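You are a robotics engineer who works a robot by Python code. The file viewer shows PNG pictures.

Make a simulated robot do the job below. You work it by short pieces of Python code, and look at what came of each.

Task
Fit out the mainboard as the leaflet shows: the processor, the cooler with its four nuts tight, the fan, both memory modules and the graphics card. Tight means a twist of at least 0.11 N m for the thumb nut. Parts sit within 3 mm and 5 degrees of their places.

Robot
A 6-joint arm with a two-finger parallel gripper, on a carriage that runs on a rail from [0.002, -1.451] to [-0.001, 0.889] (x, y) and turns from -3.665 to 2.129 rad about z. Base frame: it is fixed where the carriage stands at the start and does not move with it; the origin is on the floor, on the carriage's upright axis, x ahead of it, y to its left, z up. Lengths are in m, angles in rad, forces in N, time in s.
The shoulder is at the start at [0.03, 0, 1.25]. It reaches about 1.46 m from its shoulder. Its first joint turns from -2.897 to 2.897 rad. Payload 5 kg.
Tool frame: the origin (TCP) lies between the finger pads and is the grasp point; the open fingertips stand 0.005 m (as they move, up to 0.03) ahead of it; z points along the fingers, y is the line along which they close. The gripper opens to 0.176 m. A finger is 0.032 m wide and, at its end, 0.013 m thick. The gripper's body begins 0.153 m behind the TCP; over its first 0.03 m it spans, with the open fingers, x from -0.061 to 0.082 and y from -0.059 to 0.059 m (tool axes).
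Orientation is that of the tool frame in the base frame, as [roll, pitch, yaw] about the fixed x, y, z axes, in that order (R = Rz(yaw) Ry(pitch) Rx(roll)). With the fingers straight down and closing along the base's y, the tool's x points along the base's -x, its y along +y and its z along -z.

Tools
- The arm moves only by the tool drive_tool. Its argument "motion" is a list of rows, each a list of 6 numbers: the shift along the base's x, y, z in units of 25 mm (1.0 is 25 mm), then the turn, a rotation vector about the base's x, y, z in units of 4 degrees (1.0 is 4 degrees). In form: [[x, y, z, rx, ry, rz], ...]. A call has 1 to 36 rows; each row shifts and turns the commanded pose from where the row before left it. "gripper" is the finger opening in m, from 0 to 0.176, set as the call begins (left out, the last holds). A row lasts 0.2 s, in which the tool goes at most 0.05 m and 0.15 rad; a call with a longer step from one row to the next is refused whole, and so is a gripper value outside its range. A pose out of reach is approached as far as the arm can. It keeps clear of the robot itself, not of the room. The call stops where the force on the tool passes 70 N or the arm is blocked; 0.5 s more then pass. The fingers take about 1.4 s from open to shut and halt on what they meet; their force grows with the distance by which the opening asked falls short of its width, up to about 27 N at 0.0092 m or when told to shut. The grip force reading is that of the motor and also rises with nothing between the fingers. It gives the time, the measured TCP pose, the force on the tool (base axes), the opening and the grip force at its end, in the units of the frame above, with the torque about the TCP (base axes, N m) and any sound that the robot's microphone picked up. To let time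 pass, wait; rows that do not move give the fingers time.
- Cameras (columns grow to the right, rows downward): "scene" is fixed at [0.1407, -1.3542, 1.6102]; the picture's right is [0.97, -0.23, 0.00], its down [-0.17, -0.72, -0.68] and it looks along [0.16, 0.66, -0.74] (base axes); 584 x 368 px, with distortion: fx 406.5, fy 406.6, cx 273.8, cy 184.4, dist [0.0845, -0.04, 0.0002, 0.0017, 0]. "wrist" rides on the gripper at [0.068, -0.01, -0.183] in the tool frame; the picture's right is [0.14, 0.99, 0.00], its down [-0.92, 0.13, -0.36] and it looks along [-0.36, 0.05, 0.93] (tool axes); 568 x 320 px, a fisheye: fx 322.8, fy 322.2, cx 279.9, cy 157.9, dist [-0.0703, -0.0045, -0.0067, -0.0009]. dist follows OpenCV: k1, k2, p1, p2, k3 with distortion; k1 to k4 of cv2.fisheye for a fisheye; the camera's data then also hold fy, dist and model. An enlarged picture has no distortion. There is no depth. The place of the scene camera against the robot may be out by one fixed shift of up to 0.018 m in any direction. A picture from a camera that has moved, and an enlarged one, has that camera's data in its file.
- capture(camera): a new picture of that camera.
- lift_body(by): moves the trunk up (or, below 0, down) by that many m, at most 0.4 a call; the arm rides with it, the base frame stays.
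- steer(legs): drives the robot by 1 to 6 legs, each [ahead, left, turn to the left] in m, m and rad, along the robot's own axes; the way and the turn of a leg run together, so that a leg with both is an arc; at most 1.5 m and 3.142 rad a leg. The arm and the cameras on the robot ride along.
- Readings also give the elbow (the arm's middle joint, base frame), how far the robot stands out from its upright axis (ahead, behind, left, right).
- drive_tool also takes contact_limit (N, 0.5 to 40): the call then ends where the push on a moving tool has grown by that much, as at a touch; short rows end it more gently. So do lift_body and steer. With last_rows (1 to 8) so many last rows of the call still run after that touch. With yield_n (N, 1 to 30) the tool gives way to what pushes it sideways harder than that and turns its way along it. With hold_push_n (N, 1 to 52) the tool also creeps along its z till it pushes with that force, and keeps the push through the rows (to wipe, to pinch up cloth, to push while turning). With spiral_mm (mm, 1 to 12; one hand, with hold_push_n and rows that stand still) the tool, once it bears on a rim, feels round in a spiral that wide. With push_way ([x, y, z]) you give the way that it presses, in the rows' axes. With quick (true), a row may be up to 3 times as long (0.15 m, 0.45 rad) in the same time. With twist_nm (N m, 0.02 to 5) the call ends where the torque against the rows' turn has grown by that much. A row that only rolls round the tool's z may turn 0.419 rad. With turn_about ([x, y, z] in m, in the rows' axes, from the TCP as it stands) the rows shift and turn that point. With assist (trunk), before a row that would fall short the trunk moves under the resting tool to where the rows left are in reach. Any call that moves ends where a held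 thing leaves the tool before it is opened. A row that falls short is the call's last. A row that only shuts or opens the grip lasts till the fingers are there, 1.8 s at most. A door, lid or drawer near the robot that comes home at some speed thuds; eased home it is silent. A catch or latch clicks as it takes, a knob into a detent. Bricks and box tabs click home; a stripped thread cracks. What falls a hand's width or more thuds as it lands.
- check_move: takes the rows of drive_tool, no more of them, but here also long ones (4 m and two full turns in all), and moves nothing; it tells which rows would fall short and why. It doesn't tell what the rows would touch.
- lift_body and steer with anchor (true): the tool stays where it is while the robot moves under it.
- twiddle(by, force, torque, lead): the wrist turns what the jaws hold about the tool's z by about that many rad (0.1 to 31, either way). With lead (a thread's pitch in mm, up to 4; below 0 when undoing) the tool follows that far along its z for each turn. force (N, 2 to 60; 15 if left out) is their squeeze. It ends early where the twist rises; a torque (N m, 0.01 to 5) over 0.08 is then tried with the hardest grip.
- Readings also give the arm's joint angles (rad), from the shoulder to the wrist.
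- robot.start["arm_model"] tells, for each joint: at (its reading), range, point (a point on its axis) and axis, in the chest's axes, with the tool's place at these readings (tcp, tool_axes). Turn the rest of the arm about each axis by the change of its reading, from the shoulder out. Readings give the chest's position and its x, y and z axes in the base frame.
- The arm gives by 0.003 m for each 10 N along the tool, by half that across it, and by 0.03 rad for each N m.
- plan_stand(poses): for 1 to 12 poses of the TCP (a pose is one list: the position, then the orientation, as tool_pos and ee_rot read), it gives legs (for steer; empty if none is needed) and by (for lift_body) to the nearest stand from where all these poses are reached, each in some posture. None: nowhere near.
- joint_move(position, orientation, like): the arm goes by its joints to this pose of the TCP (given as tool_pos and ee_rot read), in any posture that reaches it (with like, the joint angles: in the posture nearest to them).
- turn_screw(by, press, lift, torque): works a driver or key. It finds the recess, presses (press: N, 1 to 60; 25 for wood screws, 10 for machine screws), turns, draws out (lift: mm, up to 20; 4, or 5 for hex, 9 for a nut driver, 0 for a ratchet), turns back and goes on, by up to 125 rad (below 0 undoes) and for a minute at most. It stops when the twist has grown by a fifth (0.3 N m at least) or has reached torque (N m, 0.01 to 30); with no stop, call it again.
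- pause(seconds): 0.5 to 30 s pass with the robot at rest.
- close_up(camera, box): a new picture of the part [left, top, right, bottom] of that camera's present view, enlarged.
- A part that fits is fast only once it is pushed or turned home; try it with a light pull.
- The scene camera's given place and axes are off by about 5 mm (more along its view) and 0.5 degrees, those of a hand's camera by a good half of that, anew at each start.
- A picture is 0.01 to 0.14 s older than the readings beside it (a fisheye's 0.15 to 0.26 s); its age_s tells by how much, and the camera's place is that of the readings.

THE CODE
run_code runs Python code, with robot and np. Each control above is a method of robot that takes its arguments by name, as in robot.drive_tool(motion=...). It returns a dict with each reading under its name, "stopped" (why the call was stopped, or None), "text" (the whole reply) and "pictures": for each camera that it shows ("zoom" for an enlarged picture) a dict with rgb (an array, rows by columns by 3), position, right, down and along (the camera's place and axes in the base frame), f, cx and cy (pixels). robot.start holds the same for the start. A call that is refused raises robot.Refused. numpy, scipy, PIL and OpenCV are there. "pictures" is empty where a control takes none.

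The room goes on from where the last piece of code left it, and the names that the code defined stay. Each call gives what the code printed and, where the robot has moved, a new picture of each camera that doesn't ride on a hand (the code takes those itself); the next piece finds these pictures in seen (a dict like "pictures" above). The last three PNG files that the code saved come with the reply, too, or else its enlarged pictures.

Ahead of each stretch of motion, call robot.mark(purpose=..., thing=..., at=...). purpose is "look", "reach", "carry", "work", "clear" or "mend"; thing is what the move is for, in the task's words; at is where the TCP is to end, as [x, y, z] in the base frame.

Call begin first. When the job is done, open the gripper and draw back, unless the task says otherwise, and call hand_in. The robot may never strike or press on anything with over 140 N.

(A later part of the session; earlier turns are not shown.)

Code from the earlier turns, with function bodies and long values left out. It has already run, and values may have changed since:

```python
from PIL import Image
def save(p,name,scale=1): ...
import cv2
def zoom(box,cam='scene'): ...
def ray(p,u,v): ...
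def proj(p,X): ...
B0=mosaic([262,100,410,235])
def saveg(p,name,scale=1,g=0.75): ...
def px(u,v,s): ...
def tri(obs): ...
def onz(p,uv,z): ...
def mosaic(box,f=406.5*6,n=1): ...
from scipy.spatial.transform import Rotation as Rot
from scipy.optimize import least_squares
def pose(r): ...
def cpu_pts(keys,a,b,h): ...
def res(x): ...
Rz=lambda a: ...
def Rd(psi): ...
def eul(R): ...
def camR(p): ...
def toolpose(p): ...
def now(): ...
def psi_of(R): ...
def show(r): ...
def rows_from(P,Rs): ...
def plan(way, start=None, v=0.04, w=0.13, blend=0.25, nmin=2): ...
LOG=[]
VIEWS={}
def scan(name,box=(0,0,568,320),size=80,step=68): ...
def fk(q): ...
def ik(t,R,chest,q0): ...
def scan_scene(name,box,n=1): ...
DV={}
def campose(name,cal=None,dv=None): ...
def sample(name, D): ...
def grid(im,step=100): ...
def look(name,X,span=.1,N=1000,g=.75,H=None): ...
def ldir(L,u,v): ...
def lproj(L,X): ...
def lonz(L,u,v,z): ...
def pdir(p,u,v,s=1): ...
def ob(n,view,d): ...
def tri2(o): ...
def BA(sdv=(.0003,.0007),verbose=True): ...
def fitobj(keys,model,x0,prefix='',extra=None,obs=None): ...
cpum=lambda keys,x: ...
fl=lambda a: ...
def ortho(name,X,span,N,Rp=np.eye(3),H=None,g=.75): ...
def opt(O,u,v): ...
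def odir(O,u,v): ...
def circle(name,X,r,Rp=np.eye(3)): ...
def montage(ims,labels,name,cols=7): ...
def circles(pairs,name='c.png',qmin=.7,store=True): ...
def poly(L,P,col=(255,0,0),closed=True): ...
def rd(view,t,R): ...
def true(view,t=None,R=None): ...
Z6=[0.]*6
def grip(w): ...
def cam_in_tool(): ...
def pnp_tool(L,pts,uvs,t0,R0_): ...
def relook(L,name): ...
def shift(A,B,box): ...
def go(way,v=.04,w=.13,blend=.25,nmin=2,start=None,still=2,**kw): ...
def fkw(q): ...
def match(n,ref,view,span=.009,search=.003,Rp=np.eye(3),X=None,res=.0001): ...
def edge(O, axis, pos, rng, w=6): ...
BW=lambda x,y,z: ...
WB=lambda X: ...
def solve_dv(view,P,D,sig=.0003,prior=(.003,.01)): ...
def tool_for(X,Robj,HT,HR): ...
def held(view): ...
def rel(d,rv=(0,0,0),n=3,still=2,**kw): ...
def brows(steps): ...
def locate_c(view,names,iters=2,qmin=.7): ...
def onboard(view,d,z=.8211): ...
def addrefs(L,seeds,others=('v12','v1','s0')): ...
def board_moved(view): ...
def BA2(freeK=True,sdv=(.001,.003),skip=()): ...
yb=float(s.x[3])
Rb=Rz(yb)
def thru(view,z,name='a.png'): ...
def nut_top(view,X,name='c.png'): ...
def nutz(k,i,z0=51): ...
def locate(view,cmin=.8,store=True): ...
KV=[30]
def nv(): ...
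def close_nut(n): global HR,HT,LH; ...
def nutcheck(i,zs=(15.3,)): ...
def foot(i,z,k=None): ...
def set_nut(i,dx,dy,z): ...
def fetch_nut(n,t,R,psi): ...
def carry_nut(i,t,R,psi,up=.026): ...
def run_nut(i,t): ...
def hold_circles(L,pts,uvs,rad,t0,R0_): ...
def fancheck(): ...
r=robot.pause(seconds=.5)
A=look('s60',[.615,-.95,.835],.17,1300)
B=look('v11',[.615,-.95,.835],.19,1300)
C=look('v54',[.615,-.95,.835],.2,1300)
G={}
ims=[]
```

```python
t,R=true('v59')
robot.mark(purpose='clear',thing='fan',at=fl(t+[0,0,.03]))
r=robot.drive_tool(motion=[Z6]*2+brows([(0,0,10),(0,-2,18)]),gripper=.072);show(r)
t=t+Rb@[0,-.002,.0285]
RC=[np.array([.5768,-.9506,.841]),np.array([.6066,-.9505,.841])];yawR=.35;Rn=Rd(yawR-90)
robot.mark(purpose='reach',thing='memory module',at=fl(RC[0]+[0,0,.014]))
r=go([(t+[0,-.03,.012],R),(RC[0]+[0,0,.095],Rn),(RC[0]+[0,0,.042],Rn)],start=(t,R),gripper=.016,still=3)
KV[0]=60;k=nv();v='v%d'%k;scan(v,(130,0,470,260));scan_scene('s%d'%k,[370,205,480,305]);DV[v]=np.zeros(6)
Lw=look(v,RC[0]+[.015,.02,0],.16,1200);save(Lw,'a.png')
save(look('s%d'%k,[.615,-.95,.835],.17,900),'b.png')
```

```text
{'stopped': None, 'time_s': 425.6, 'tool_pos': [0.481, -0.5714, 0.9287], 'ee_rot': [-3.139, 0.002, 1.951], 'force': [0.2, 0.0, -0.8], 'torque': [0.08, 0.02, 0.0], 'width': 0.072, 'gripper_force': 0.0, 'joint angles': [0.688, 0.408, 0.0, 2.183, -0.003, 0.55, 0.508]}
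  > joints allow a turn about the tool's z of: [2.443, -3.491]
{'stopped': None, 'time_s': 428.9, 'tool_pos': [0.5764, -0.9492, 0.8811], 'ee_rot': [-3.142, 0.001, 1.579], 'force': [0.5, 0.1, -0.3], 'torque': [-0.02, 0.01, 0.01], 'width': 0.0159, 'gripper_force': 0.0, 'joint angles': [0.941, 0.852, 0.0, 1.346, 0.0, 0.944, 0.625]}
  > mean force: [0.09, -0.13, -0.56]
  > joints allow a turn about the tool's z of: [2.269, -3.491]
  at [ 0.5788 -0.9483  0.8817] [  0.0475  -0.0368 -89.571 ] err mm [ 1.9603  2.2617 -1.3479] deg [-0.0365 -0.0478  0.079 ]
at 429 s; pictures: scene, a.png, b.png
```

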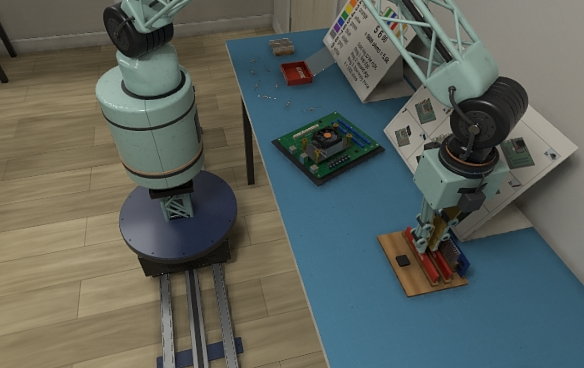

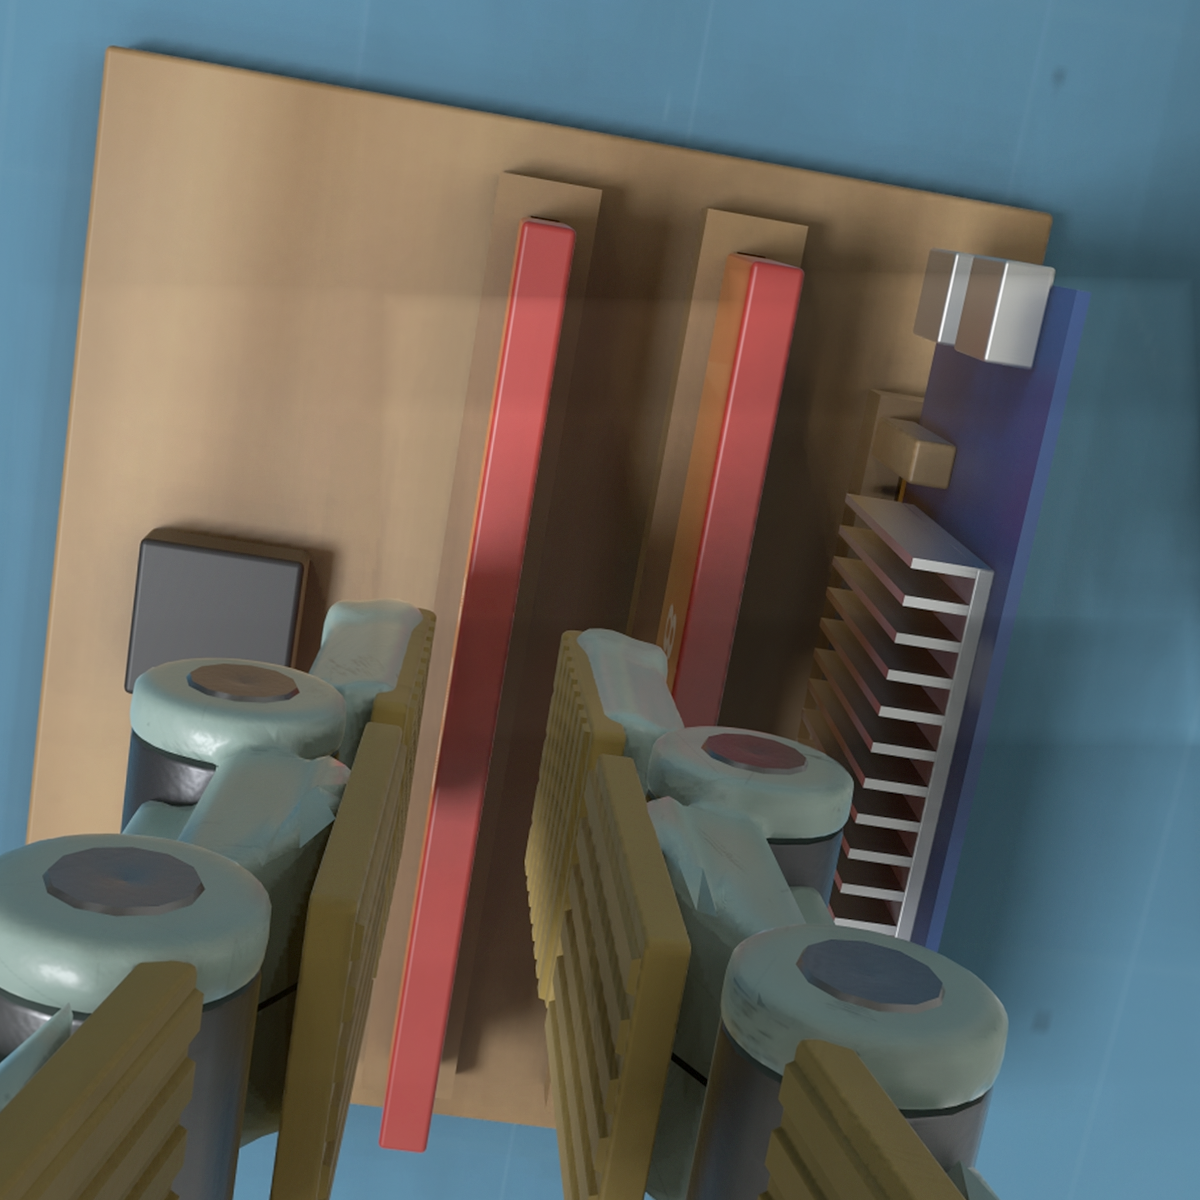

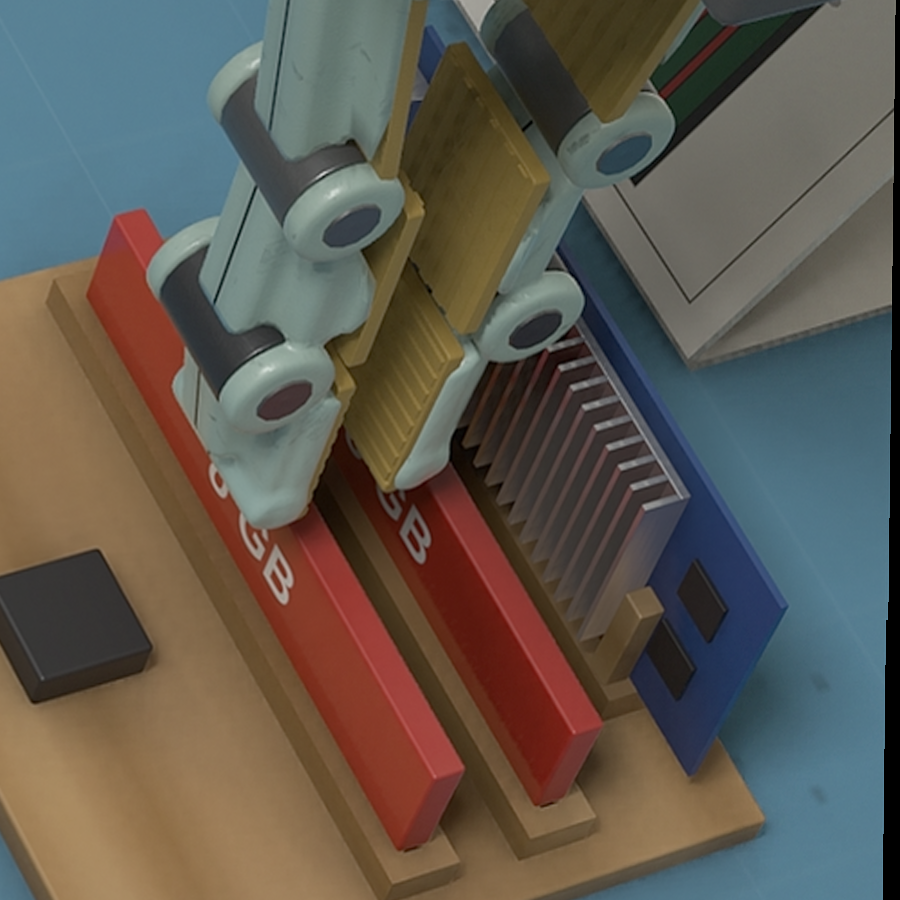

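```python
RP=np.array([[-1,1,0],[1,1,0],[1,-1,0],[-1,-1,0]])*[.00315,.0662,0]
P=[RC[0]+Rz(yawR)@p for p in RP]+[RC[1]+Rz(yawR)@p for p in RP[:2]]+[G['gnt'],G['hsn']]
uv=[(521,219),(577,227),(426,1152),(379,1146),(750,260),(805,269),(1077,290),(993,572)]
print(solve_dv(v,P,[ldir(Lw,*a) for a in uv],sig=.0008,prior=(.0015,.002)),DV[v])
Q=np.array([lonz(Lw,*a,.841) for a in uv[:4]]);print(Q);C0=Q.mean(0);ax=Q[0]+Q[1]-Q[2]-Q[3];yr=np.degrees(np.arctan2(ax[1],ax[0]))-90;print(C0,yr)
t,R=true(v);print((C0-t)*1e3,psi_of(R))
tg=C0+[0,0,.014];tg[:2]=t[:2]+.8*(tg-t)[:2]
r=go([(tg,Rd(yr-90))],start=(t,R),v=.012,still=3)
k=nv();v2='v%d'%k;scan(v2,(230,0,400,260));DV[v2]=DV[v].copy();L2=relook(Lw,v2);save(L2,'a.png')
```

```text
0.8958329810770396 [-0.0009 -0.0011  0.001  -0.0008  0.0001  0.0023]
[[ 0.5724 -0.8845  0.841 ]
 [ 0.5796 -0.8843  0.841 ]
 [ 0.5803 -1.0167  0.841 ]
 [ 0.5735 -1.0167  0.841 ]]
[ 0.5764 -0.9506  0.841 ] 0.3852326762984859
[ -1.3891  -1.1627 -41.6262] [  0.042   -0.0817 -89.4411]
{'stopped': None, 'time_s': 430.4, 'tool_pos': [0.5773, -0.9485, 0.8551], 'ee_rot': [3.14, 0.001, 1.579], 'force': [-0.9, -0.3, -0.2], 'torque': [0.0, 0.0, 0.04], 'width': 0.0159, 'gripper_force': 0.0, 'joint angles': [0.942, 0.874, 0.0, 1.36, 0.0, 0.906, 0.623]}
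  > mean force: [-0.39, 0.12, 0.87]
  > joints allow a turn about the tool's z of: [2.269, -3.491]
  at [ 0.5783 -0.9497  0.8567] [  0.1474  -0.0579 -89.649 ] err mm [1.5621 0.6084 1.6954] deg [-0.0569 -0.1477 -0.0342]
at 430 s; pictures: scene, a.png
```

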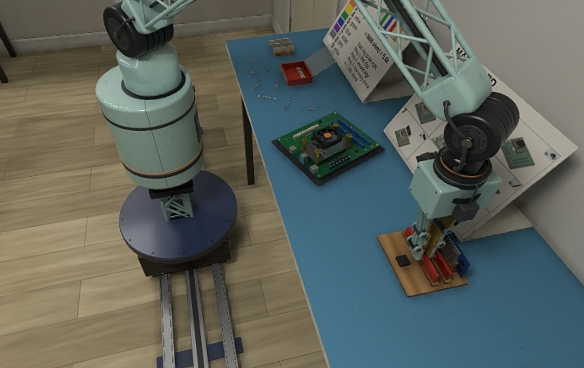

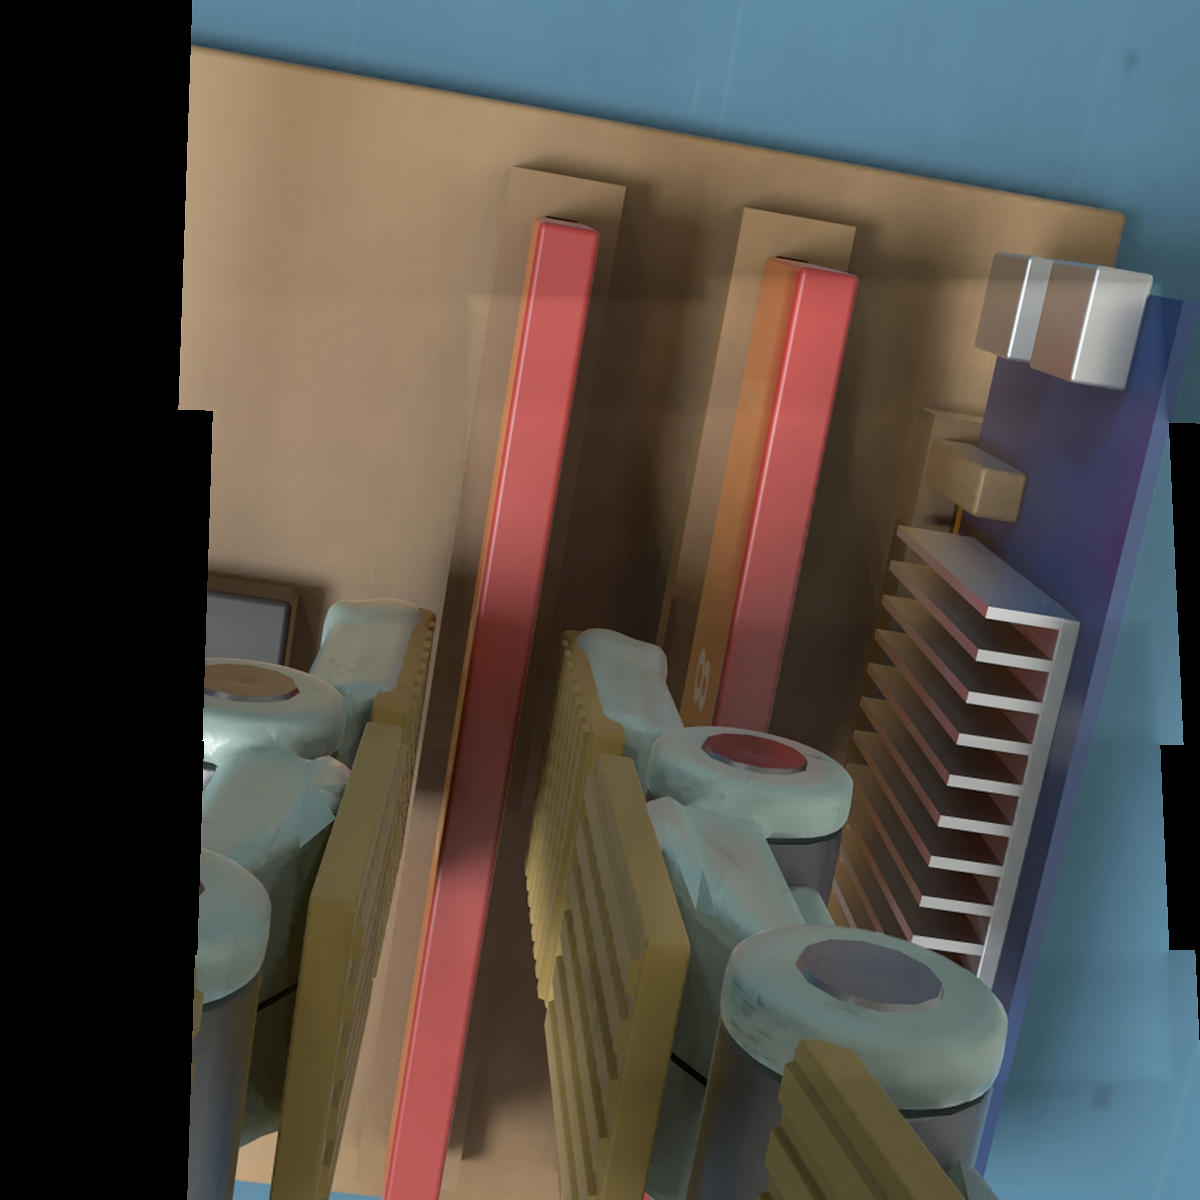

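```python
r=robot.drive_tool(motion=[Z6]*3,gripper=0.);show(r)
robot.mark(purpose='carry',thing='memory module',at=fl(BW(119.75,15,48)))
r=robot.drive_tool(motion=brows([(0,0,3),(0,0,4),(0,0,4)]),contact_limit=12);show(r)
if r['stopped'] is None:
    r=robot.drive_tool(motion=brows([(0,0,15),(0,0,22),(0,0,15),(0,0,7)])+[Z6]*2);show(r)
k=nv();v='v%d'%k;scan(v,(230,0,400,260));scan_scene('s%d'%k,[370,185,480,305]);DV[v]=np.array([-.0005,-.001,0,0,0,0])
Ls=look('s%d'%k,C0+[0,0,.045],.19,1200);save(Ls,'b.png')
LR=look(v,C0+[0,0,.07],.16,1200);save(LR,'a.png')
Rside=np.array([[0,1,0],[0,0,1],[1,0,0]]).T*[-1,1,-1]
O=ortho('s%d'%k,C0+[-.0007,0,.05],.16,1600,Rz(yr)@Rside,H=600,g=.6);Image.fromarray(grid(O['rgb'])).save('c.png')
```

```text
{'stopped': None, 'time_s': 431.6, 'tool_pos': [0.5773, -0.9485, 0.855], 'ee_rot': [-3.142, 0.001, 1.579], 'force': [-0.1, -0.5, -0.2], 'torque': [-0.02, -0.03, -0.01], 'width': 0.0068, 'gripper_force': 26.0, 'joint angles': [0.942, 0.874, 0.0, 1.36, 0.0, 0.906, 0.623]}
  > mean force: [-0.24, 0.08, 0.06]
  > joints allow a turn about the tool's z of: [2.269, -3.491]
{'stopped': None, 'time_s': 432.6, 'tool_pos': [0.576, -0.9496, 0.8658], 'ee_rot': [3.14, 0.001, 1.578], 'force': [-0.1, 0.7, 0.6], 'torque': [-0.02, 0.01, 0.03], 'width': 0.0068, 'gripper_force': 26.6, 'joint angles': [0.942, 0.862, 0.0, 1.358, 0.0, 0.918, 0.623]}
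  > joints allow a turn about the tool's z of: [2.269, -3.491]
{'stopped': None, 'time_s': 433.9, 'tool_pos': [0.5732, -0.9486, 0.9239], 'ee_rot': [3.14, 0.001, 1.579], 'force': [-0.2, -0.2, -1.8], 'torque': [-0.04, 0.01, -0.03], 'width': 0.0068, 'gripper_force': 27.2, 'joint angles': [0.944, 0.815, 0.0, 1.325, 0.0, 1.0, 0.621]}
  > mean force: [0.07, 0.05, -0.03]
  > joints allow a turn about the tool's z of: [2.269, -3.491]
at 434 s; pictures: scene, b.png, a.png, c.png
```

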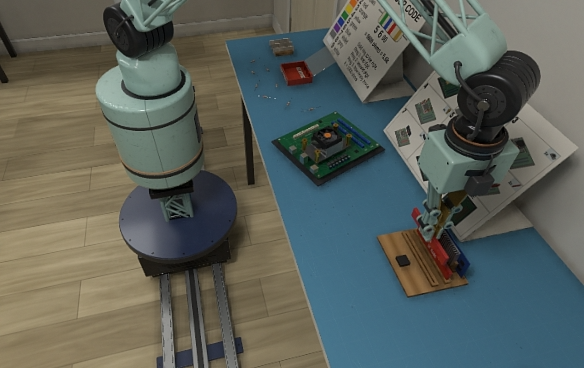

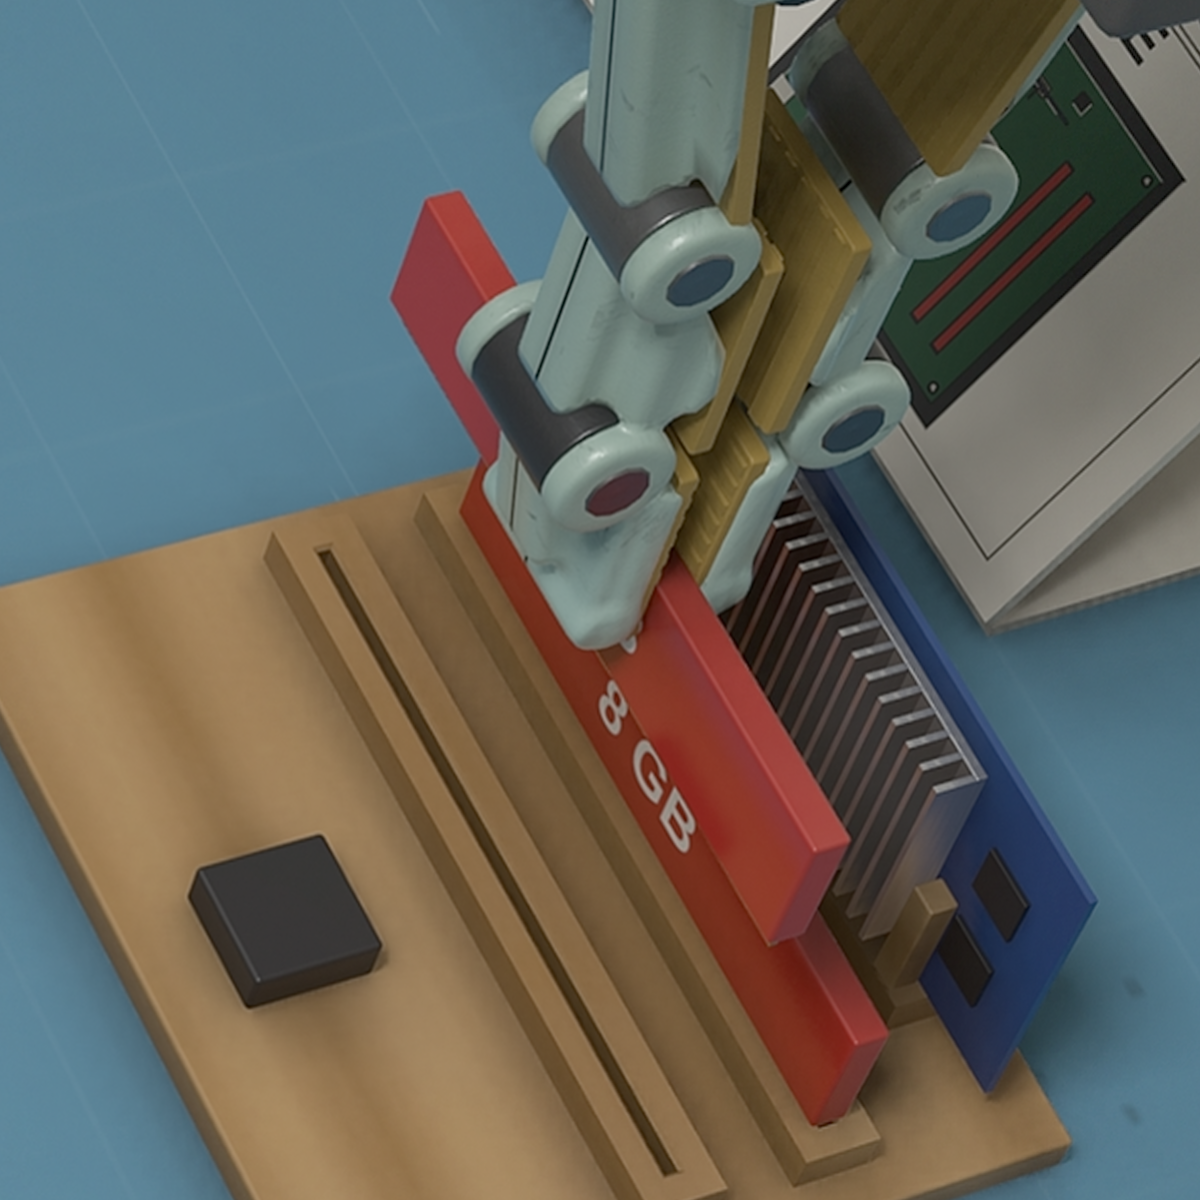

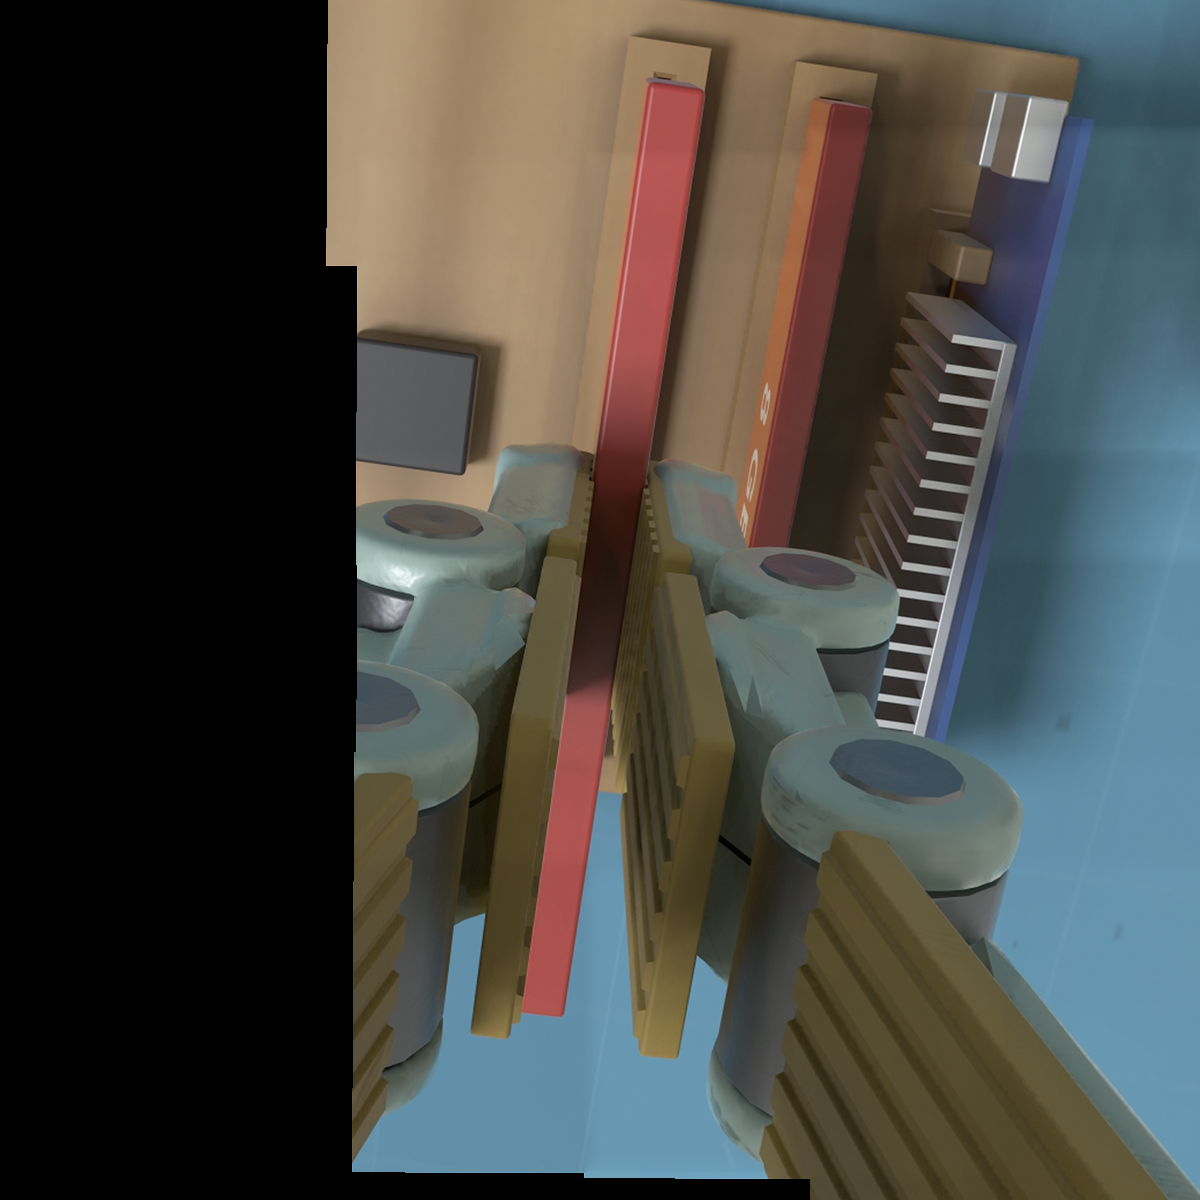

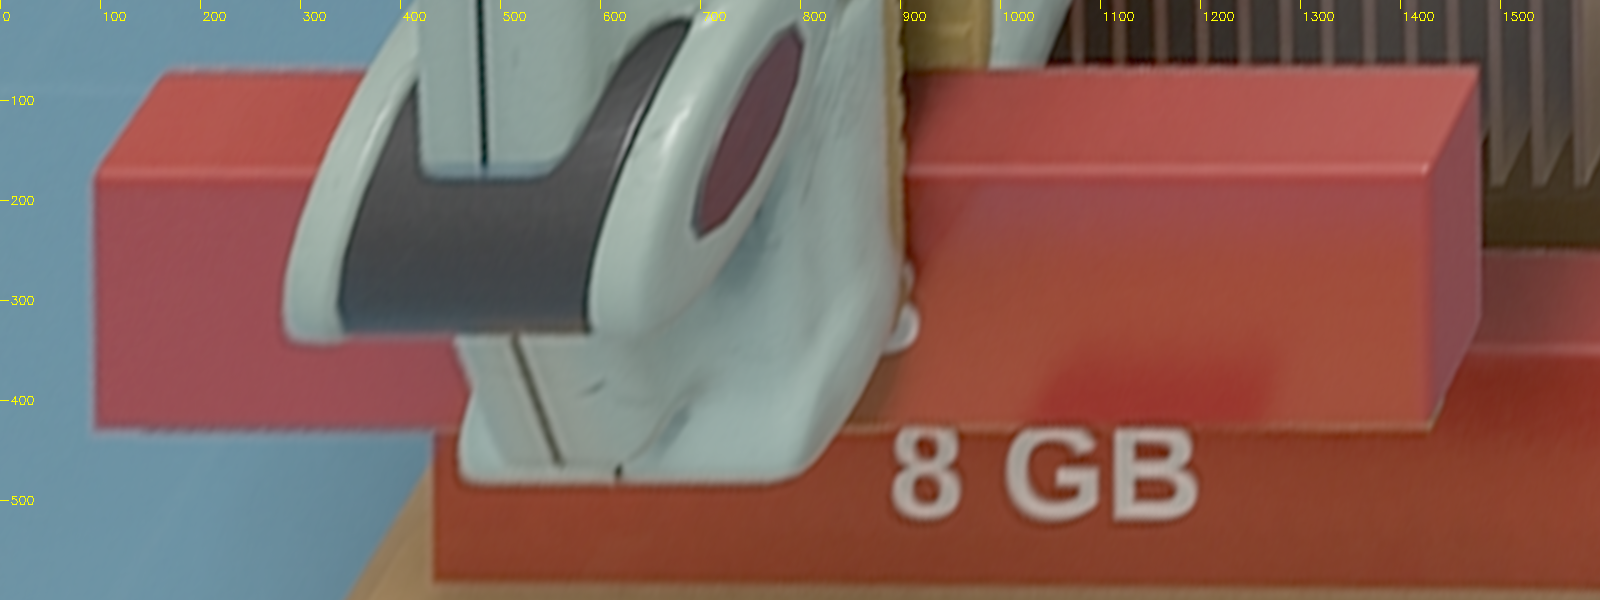

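```python
t=np.array([.5745,-.9497,.9245]);R=Rd(-89.6);tm=np.array([.584,-.66,.945])
r=go([(tm,Rd(yb-90))],start=(t,R))
def sideview(name='c.png',n=3):
    k=nv();t,R=pose(LOG[-1][0]);t=t+[0,-.001,0];u=proj(dict(position=VIEWS['s0']['position'],right=B0['right'],down=B0['down'],along=B0['along'],f=406.5,cx=273.8,cy=184.4),t+[0,.015,-.03])
    scan_scene('s%d'%k,[u[0]-48,u[1]-40,u[0]+48,u[1]+40],n=n)
    Ls=look('s%d'%k,t+[0,0,-.03],.14,1200,g=.6,H=1000);save(Ls,name);return k,Ls
k,Ls=sideview()
```

```text
{'stopped': None, 'time_s': 436.5, 'tool_pos': [0.5857, -0.6599, 0.9467], 'ee_rot': [3.141, -0.006, 1.944], 'force': [-0.5, 0.1, -0.5], 'torque': [0.04, 0.02, -0.01], 'width': 0.0068, 'gripper_force': 26.5, 'joint angles': [0.693, 0.538, 0.0, 1.864, 0.002, 0.744, 0.503]}
  > mean force: [-0.08, 0.82, -0.47]
  > joints allow a turn about the tool's z of: [2.443, -3.491]
  at [ 0.5859 -0.6603  0.9455] [ -0.0382   0.2548 -68.5478] err mm [ 1.8775 -0.2579  0.4935] deg [ 0.2229  0.1292 -0.2486]
at 436 s; pictures: scene, c.png
```

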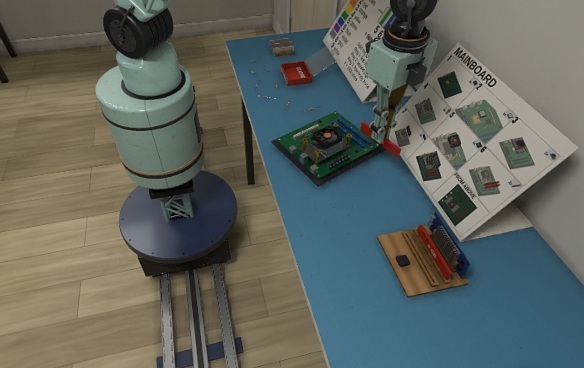

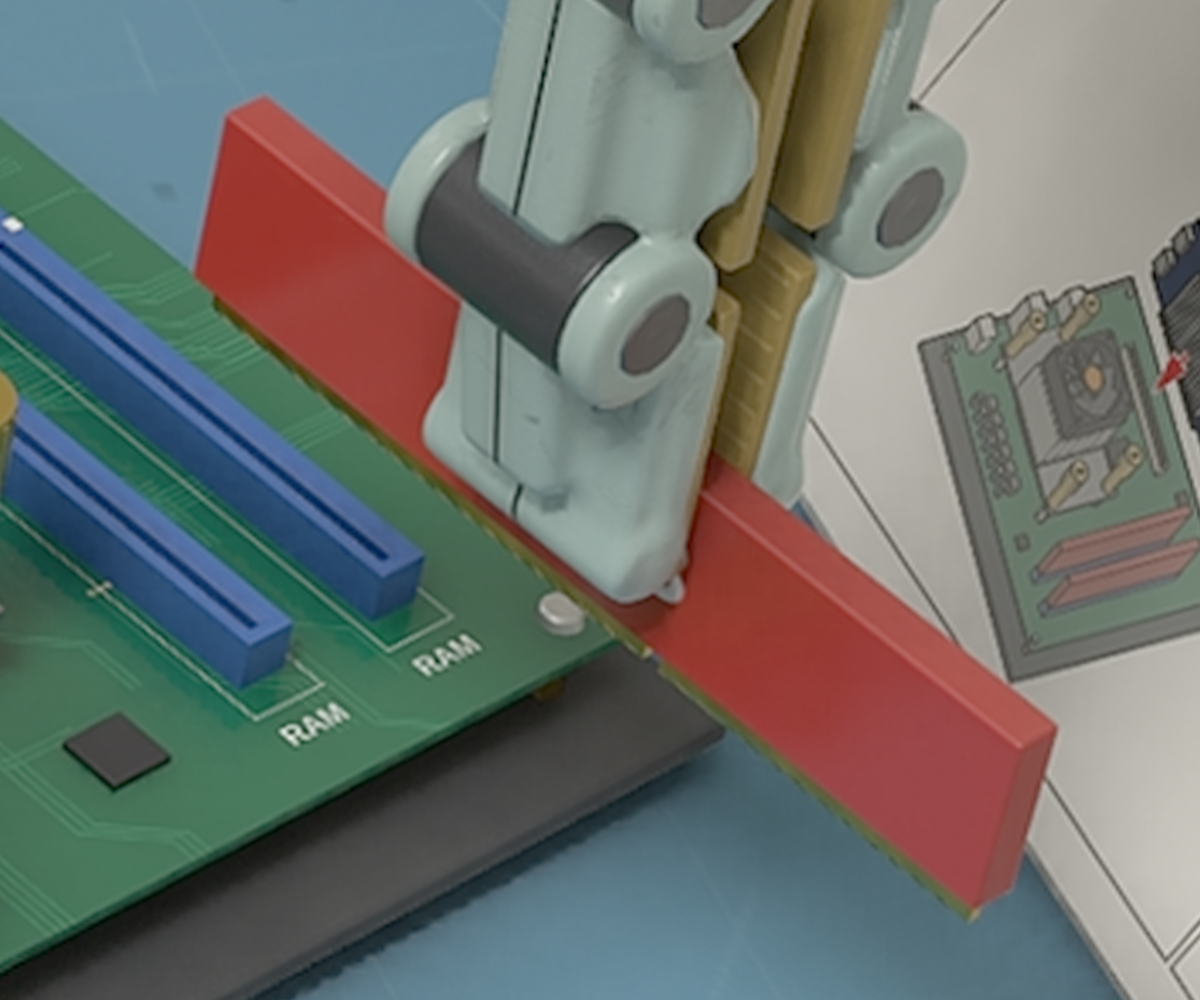

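```python
RP=np.array([[-1,1,0],[1,1,0],[1,-1,0],[-1,-1,0]])*[.0035,.0663,0]
def fit_scene(L,pts,uvs,X0,R0_,prior=(.003,.01)):
    def f(x): return np.r_[(lproj(L,np.array(pts)@(Rot.from_rotvec(x[3:]).as_matrix()@R0_).T+X0+x[:3])-np.array(uvs)).ravel(),x/np.repeat(prior,3)]
    s=least_squares(f,np.zeros(6),x_scale=.001);print('px res',s.fun[:-6].round(1));return X0+s.x[:3],Rot.from_rotvec(s.x[3:]).as_matrix()@R0_
Xm,Rm=fit_scene(Ls,list(RP)+[RP[0]-[0,0,.0258],RP[3]-[0,0,.0258]],[(228,111),(267,94),(1059,728),(1023,749),(193,274),(980,908)],np.array([.5857,-.661,.931]),Rz(yb))
O=ortho(Ls['name'],Xm+Rm@[-.0007,0,-.02],.15,1500,Rm@Rside,H=400,g=.55);Image.fromarray(grid(O['rgb'])).save('a.png')
```

```text
px res [-2.3  1.6  0.7 -2.2  4.3 -3.  -0.9  0.5  1.6  0.6 -3.4  2.4]
at 436 s; pictures: a.png
```

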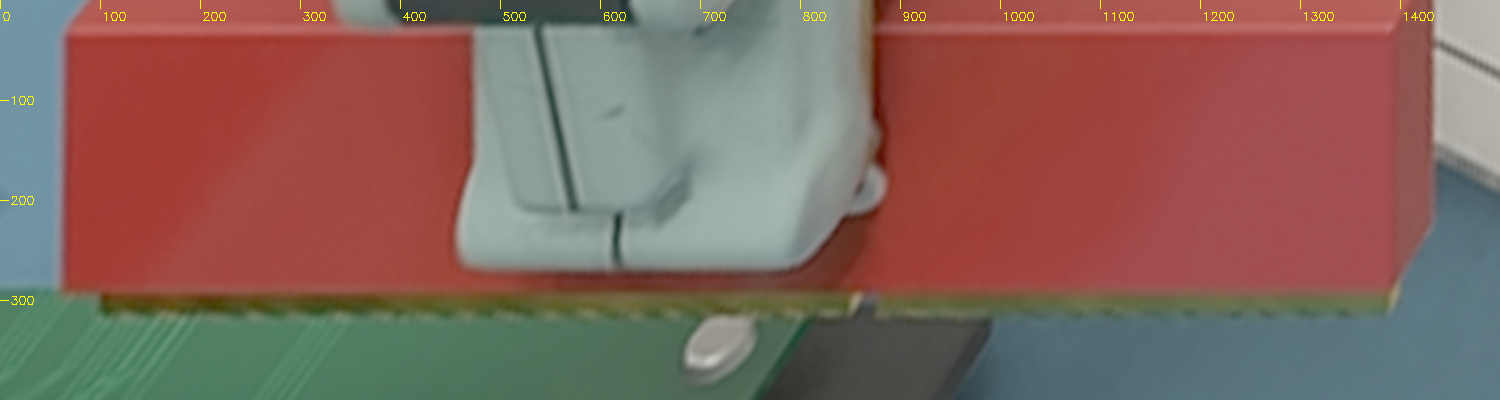

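```python
SLOT=[(95.8,15.0),(119.75,15.0)]
HT=np.array([-.001,-.00025,.0142]);HR=Rd(90).T
tg,Rn=tool_for(BW(*SLOT[1],44),Rb,HT,HR)
t=np.array([.5855,-.661,.9458]);R=Rd(yb-90.2)
up=tg+[0,0,.062]
way=[((t+up)/2,Rd(yb)),(up,Rn),(tg,Rn)]
rows=plan(way,(t,R),v=.03,w=.145,blend=.1);print(len(rows));c=robot.check_move(motion=rows)['text'];print(c)
if c.startswith('every'):
    r=go(way,start=(t,R),v=.03,w=.145,blend=.1,still=3)
    k=nv();v='v%d'%k;scan(v,(130,0,568,260));scan_scene('s%d'%k,[300,95,400,175]);t,R=locate(v);held(v)
    LR=look(v,t+R@HT+Rb@[0,-.012,0],.15,700*2,H=1400);LR['rgb']=LR['rgb'];save(LR,'a.png')
    Ls=look('s%d'%k,BW(*SLOT[1],25),.14,1200,g=.6,H=1000);save(Ls,'b.png')
```

```text
26
every row is in reach
{'stopped': None, 'time_s': 442.3, 'tool_pos': [0.5839, -0.5127, 0.879], 'ee_rot': [-3.141, 0.003, -1.192], 'force': [0.3, 1.5, -0.9], 'torque': [-0.01, -0.03, 0.02], 'width': 0.0068, 'gripper_force': 26.2, 'joint angles': [0.517, 0.527, 0.0, 2.1, 0.007, 0.515, -2.47]}
  > mean force: [0.18, -0.05, -0.88]
  > joints allow a turn about the tool's z of: [5.411, -0.524]
  at [ 0.5852 -0.5146  0.8797] [ -0.1389  -0.1542 111.6387] err mm [-1.0915  0.8899  0.3117] deg [ 0.1945 -0.0721 -0.0624]
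v65 23 pts rms 0.20 dv [-0.69  0.4  -0.07] [ 0.   -0.08 -0.  ] tool in board [118.32  15.86  58.44] [-0.21 -0.13 89.93]
held in board [118.63  16.89  44.24] [ 0.13 -0.21 -0.07]
at 442 s; pictures: scene, a.png, b.png
```

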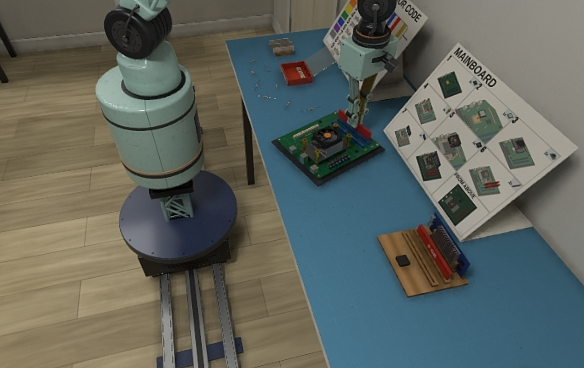

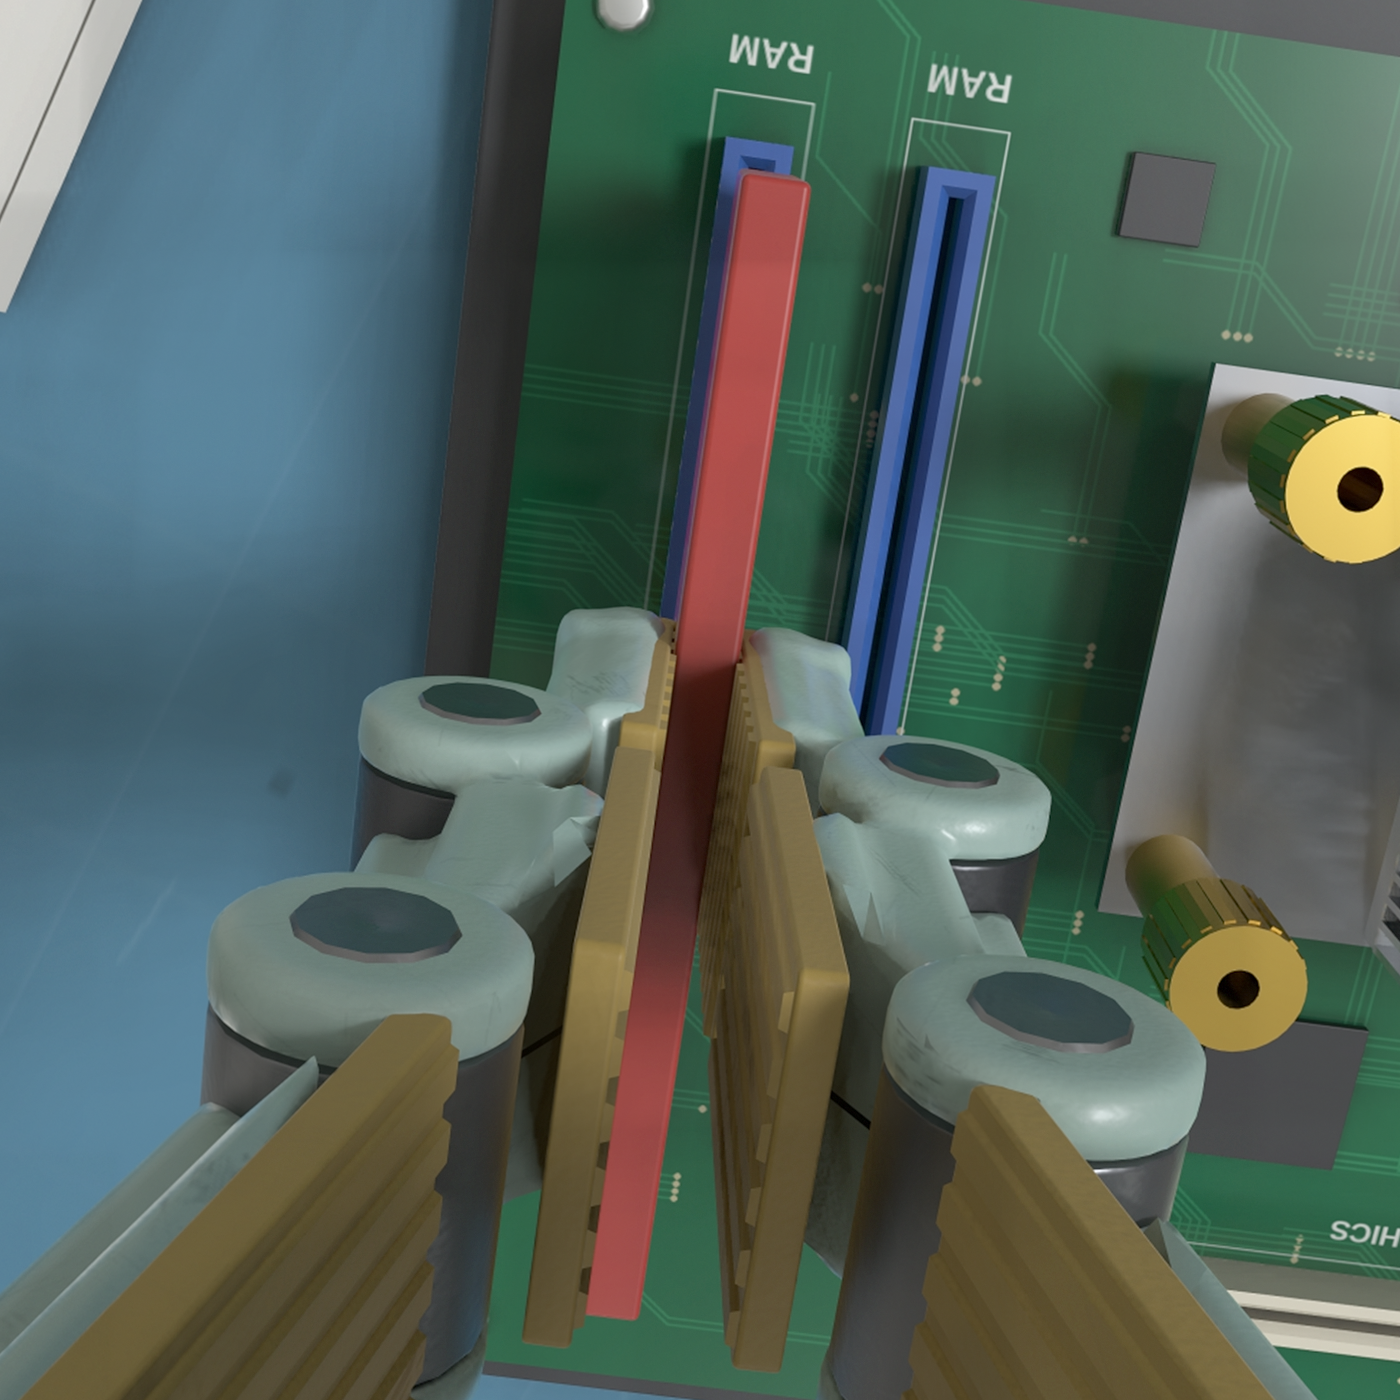

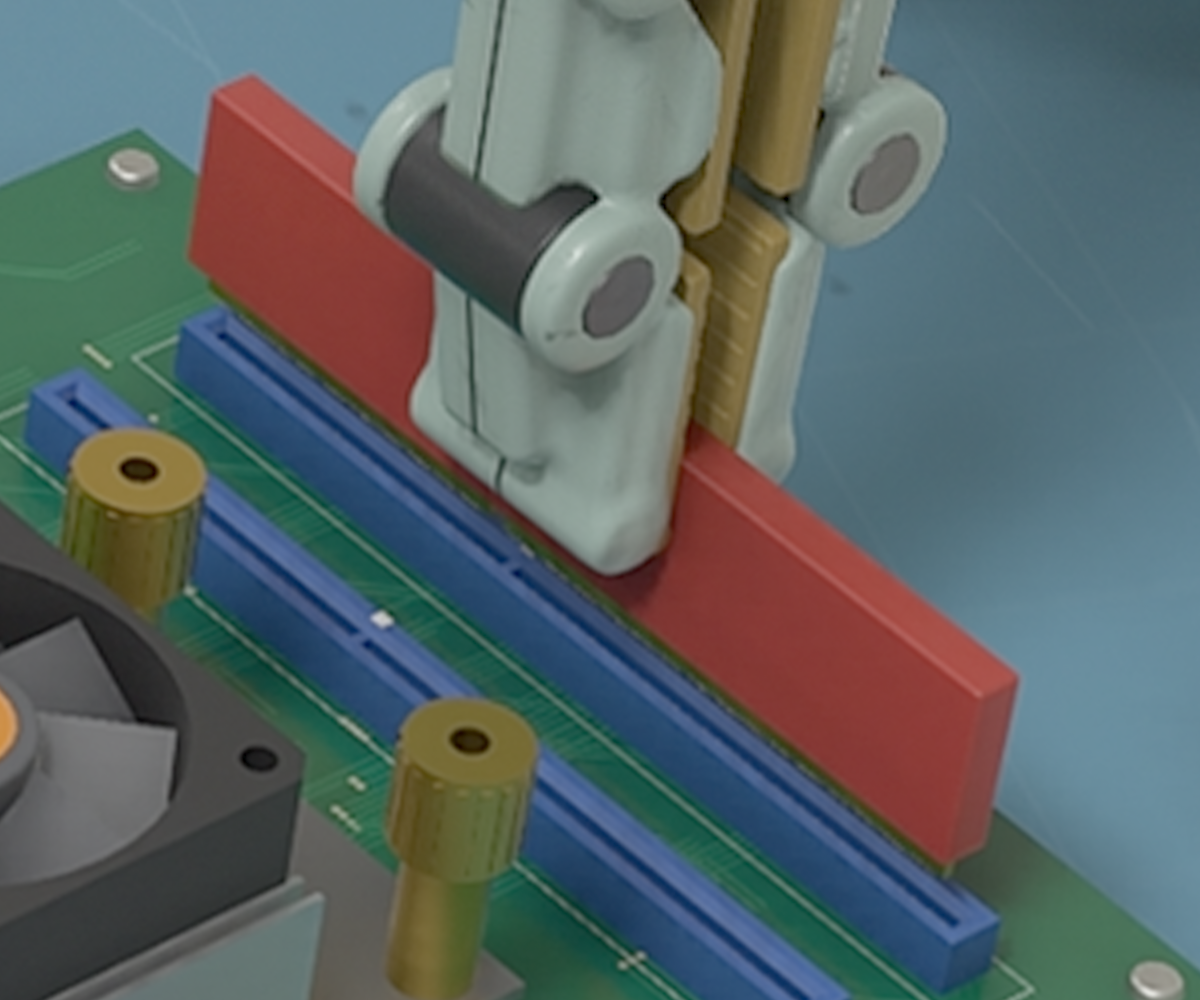

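```python
def fit_multi(items,X0,R0_,prior=(.005,.01)):
    def f(x):
        Rm=Rot.from_rotvec(x[3:]).as_matrix()@R0_
        return np.concatenate([((lproj(L,np.array(p)@Rm.T+X0+x[:3])-np.array(uv))*w).ravel() for L,p,uv,w in items]+[x/np.repeat(prior,3)])
    s=least_squares(f,np.zeros(6),x_scale=.001);print('res',s.fun[:-6].round(1));return X0+s.x[:3],Rot.from_rotvec(s.x[3:]).as_matrix()@R0_
dz=np.array([0,0,.0258])
Xm,Rm=fit_multi([(LR,[RP[2],RP[3],RP[0]],[(741,173),(812,181),(637,1321)],1),(Ls,list(RP)+[RP[0]-dz,RP[3]-dz],[(213,91),(251,73),(1020,679),(982,699),(189,259),(950,862)],.5)],t+R@HT,R@HR,prior=(.005,.004))
HT=(Xm-t)@R;HR=R.T@Rm;print(HT*1e3);held(v)
def tabpos(t,R,h): return WB(t+R@(HT+HR@[0,0,-h]))
def slotcheck(h,X,span=.14):
    global Ls
    k=nv();v='v%d'%k;scan(v,(0,0,568,260));scan_scene('s%d'%k,[275,90,400,175]);t,R=locate(v);held(v);print('tab',tabpos(t,R,h).round(2))
    Lx=relook(LR,v);Ls=look('s%d'%k,X,span,1200,g=.6,H=1000)
    montage([cv2.resize(Lx['rgb'],(800,800),interpolation=cv2.INTER_AREA),np.pad(cv2.resize(Ls['rgb'],(800,666),interpolation=cv2.INTER_AREA),((0,134),(0,0),(0,0)))],['',''],'a.png');return t,R,Lx
T=tabpos(t,R,.0313);print(T);d=np.r_[SLOT[1],9.8]-T;d[:2]*=.75
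r=robot.drive_tool(motion=brows([d*.55,d*.45])+[Z6]*4);show(r)
t,R,Lx=slotcheck(.0313,BW(*SLOT[1],25))
```

```text
res [ 0.6 -1.4 -0.9  0.8 -0.2 -1.1 -1.7 -0.9  1.4 -1.5  2.2 -2.4 -0.8 -1.1 -1.6  0.4 -2.6  3.4]
[-0.7189 -0.3224 15.2602]
held in board [118.7   16.61  43.18] [-0.   -0.57 -0.03]
[119.0107  16.6088  11.8849]
{'stopped': None, 'time_s': 443.6, 'tool_pos': [0.5855, -0.5147, 0.8773], 'ee_rot': [-3.141, 0.003, -1.192], 'force': [0.1, 0.1, -0.4], 'torque': [-0.01, 0.0, 0.01], 'width': 0.0068, 'gripper_force': 26.4, 'joint angles': [0.518, 0.532, 0.0, 2.096, 0.007, 0.515, -2.471]}
  > mean force: [0.02, -0.35, -0.21]
  > joints allow a turn about the tool's z of: [5.411, -0.524]
v66 21 pts rms 0.16 dv [-0.09  0.63 -0.5 ] [-0.07 -0.08  0.02] tool in board [118.97  12.96  56.17] [-0.16 -0.11 89.95]
held in board [119.34  13.71  40.92] [-0.03 -0.51 -0.02]
tab [119.62  13.69   9.62]
at 444 s; pictures: scene, a.png
```

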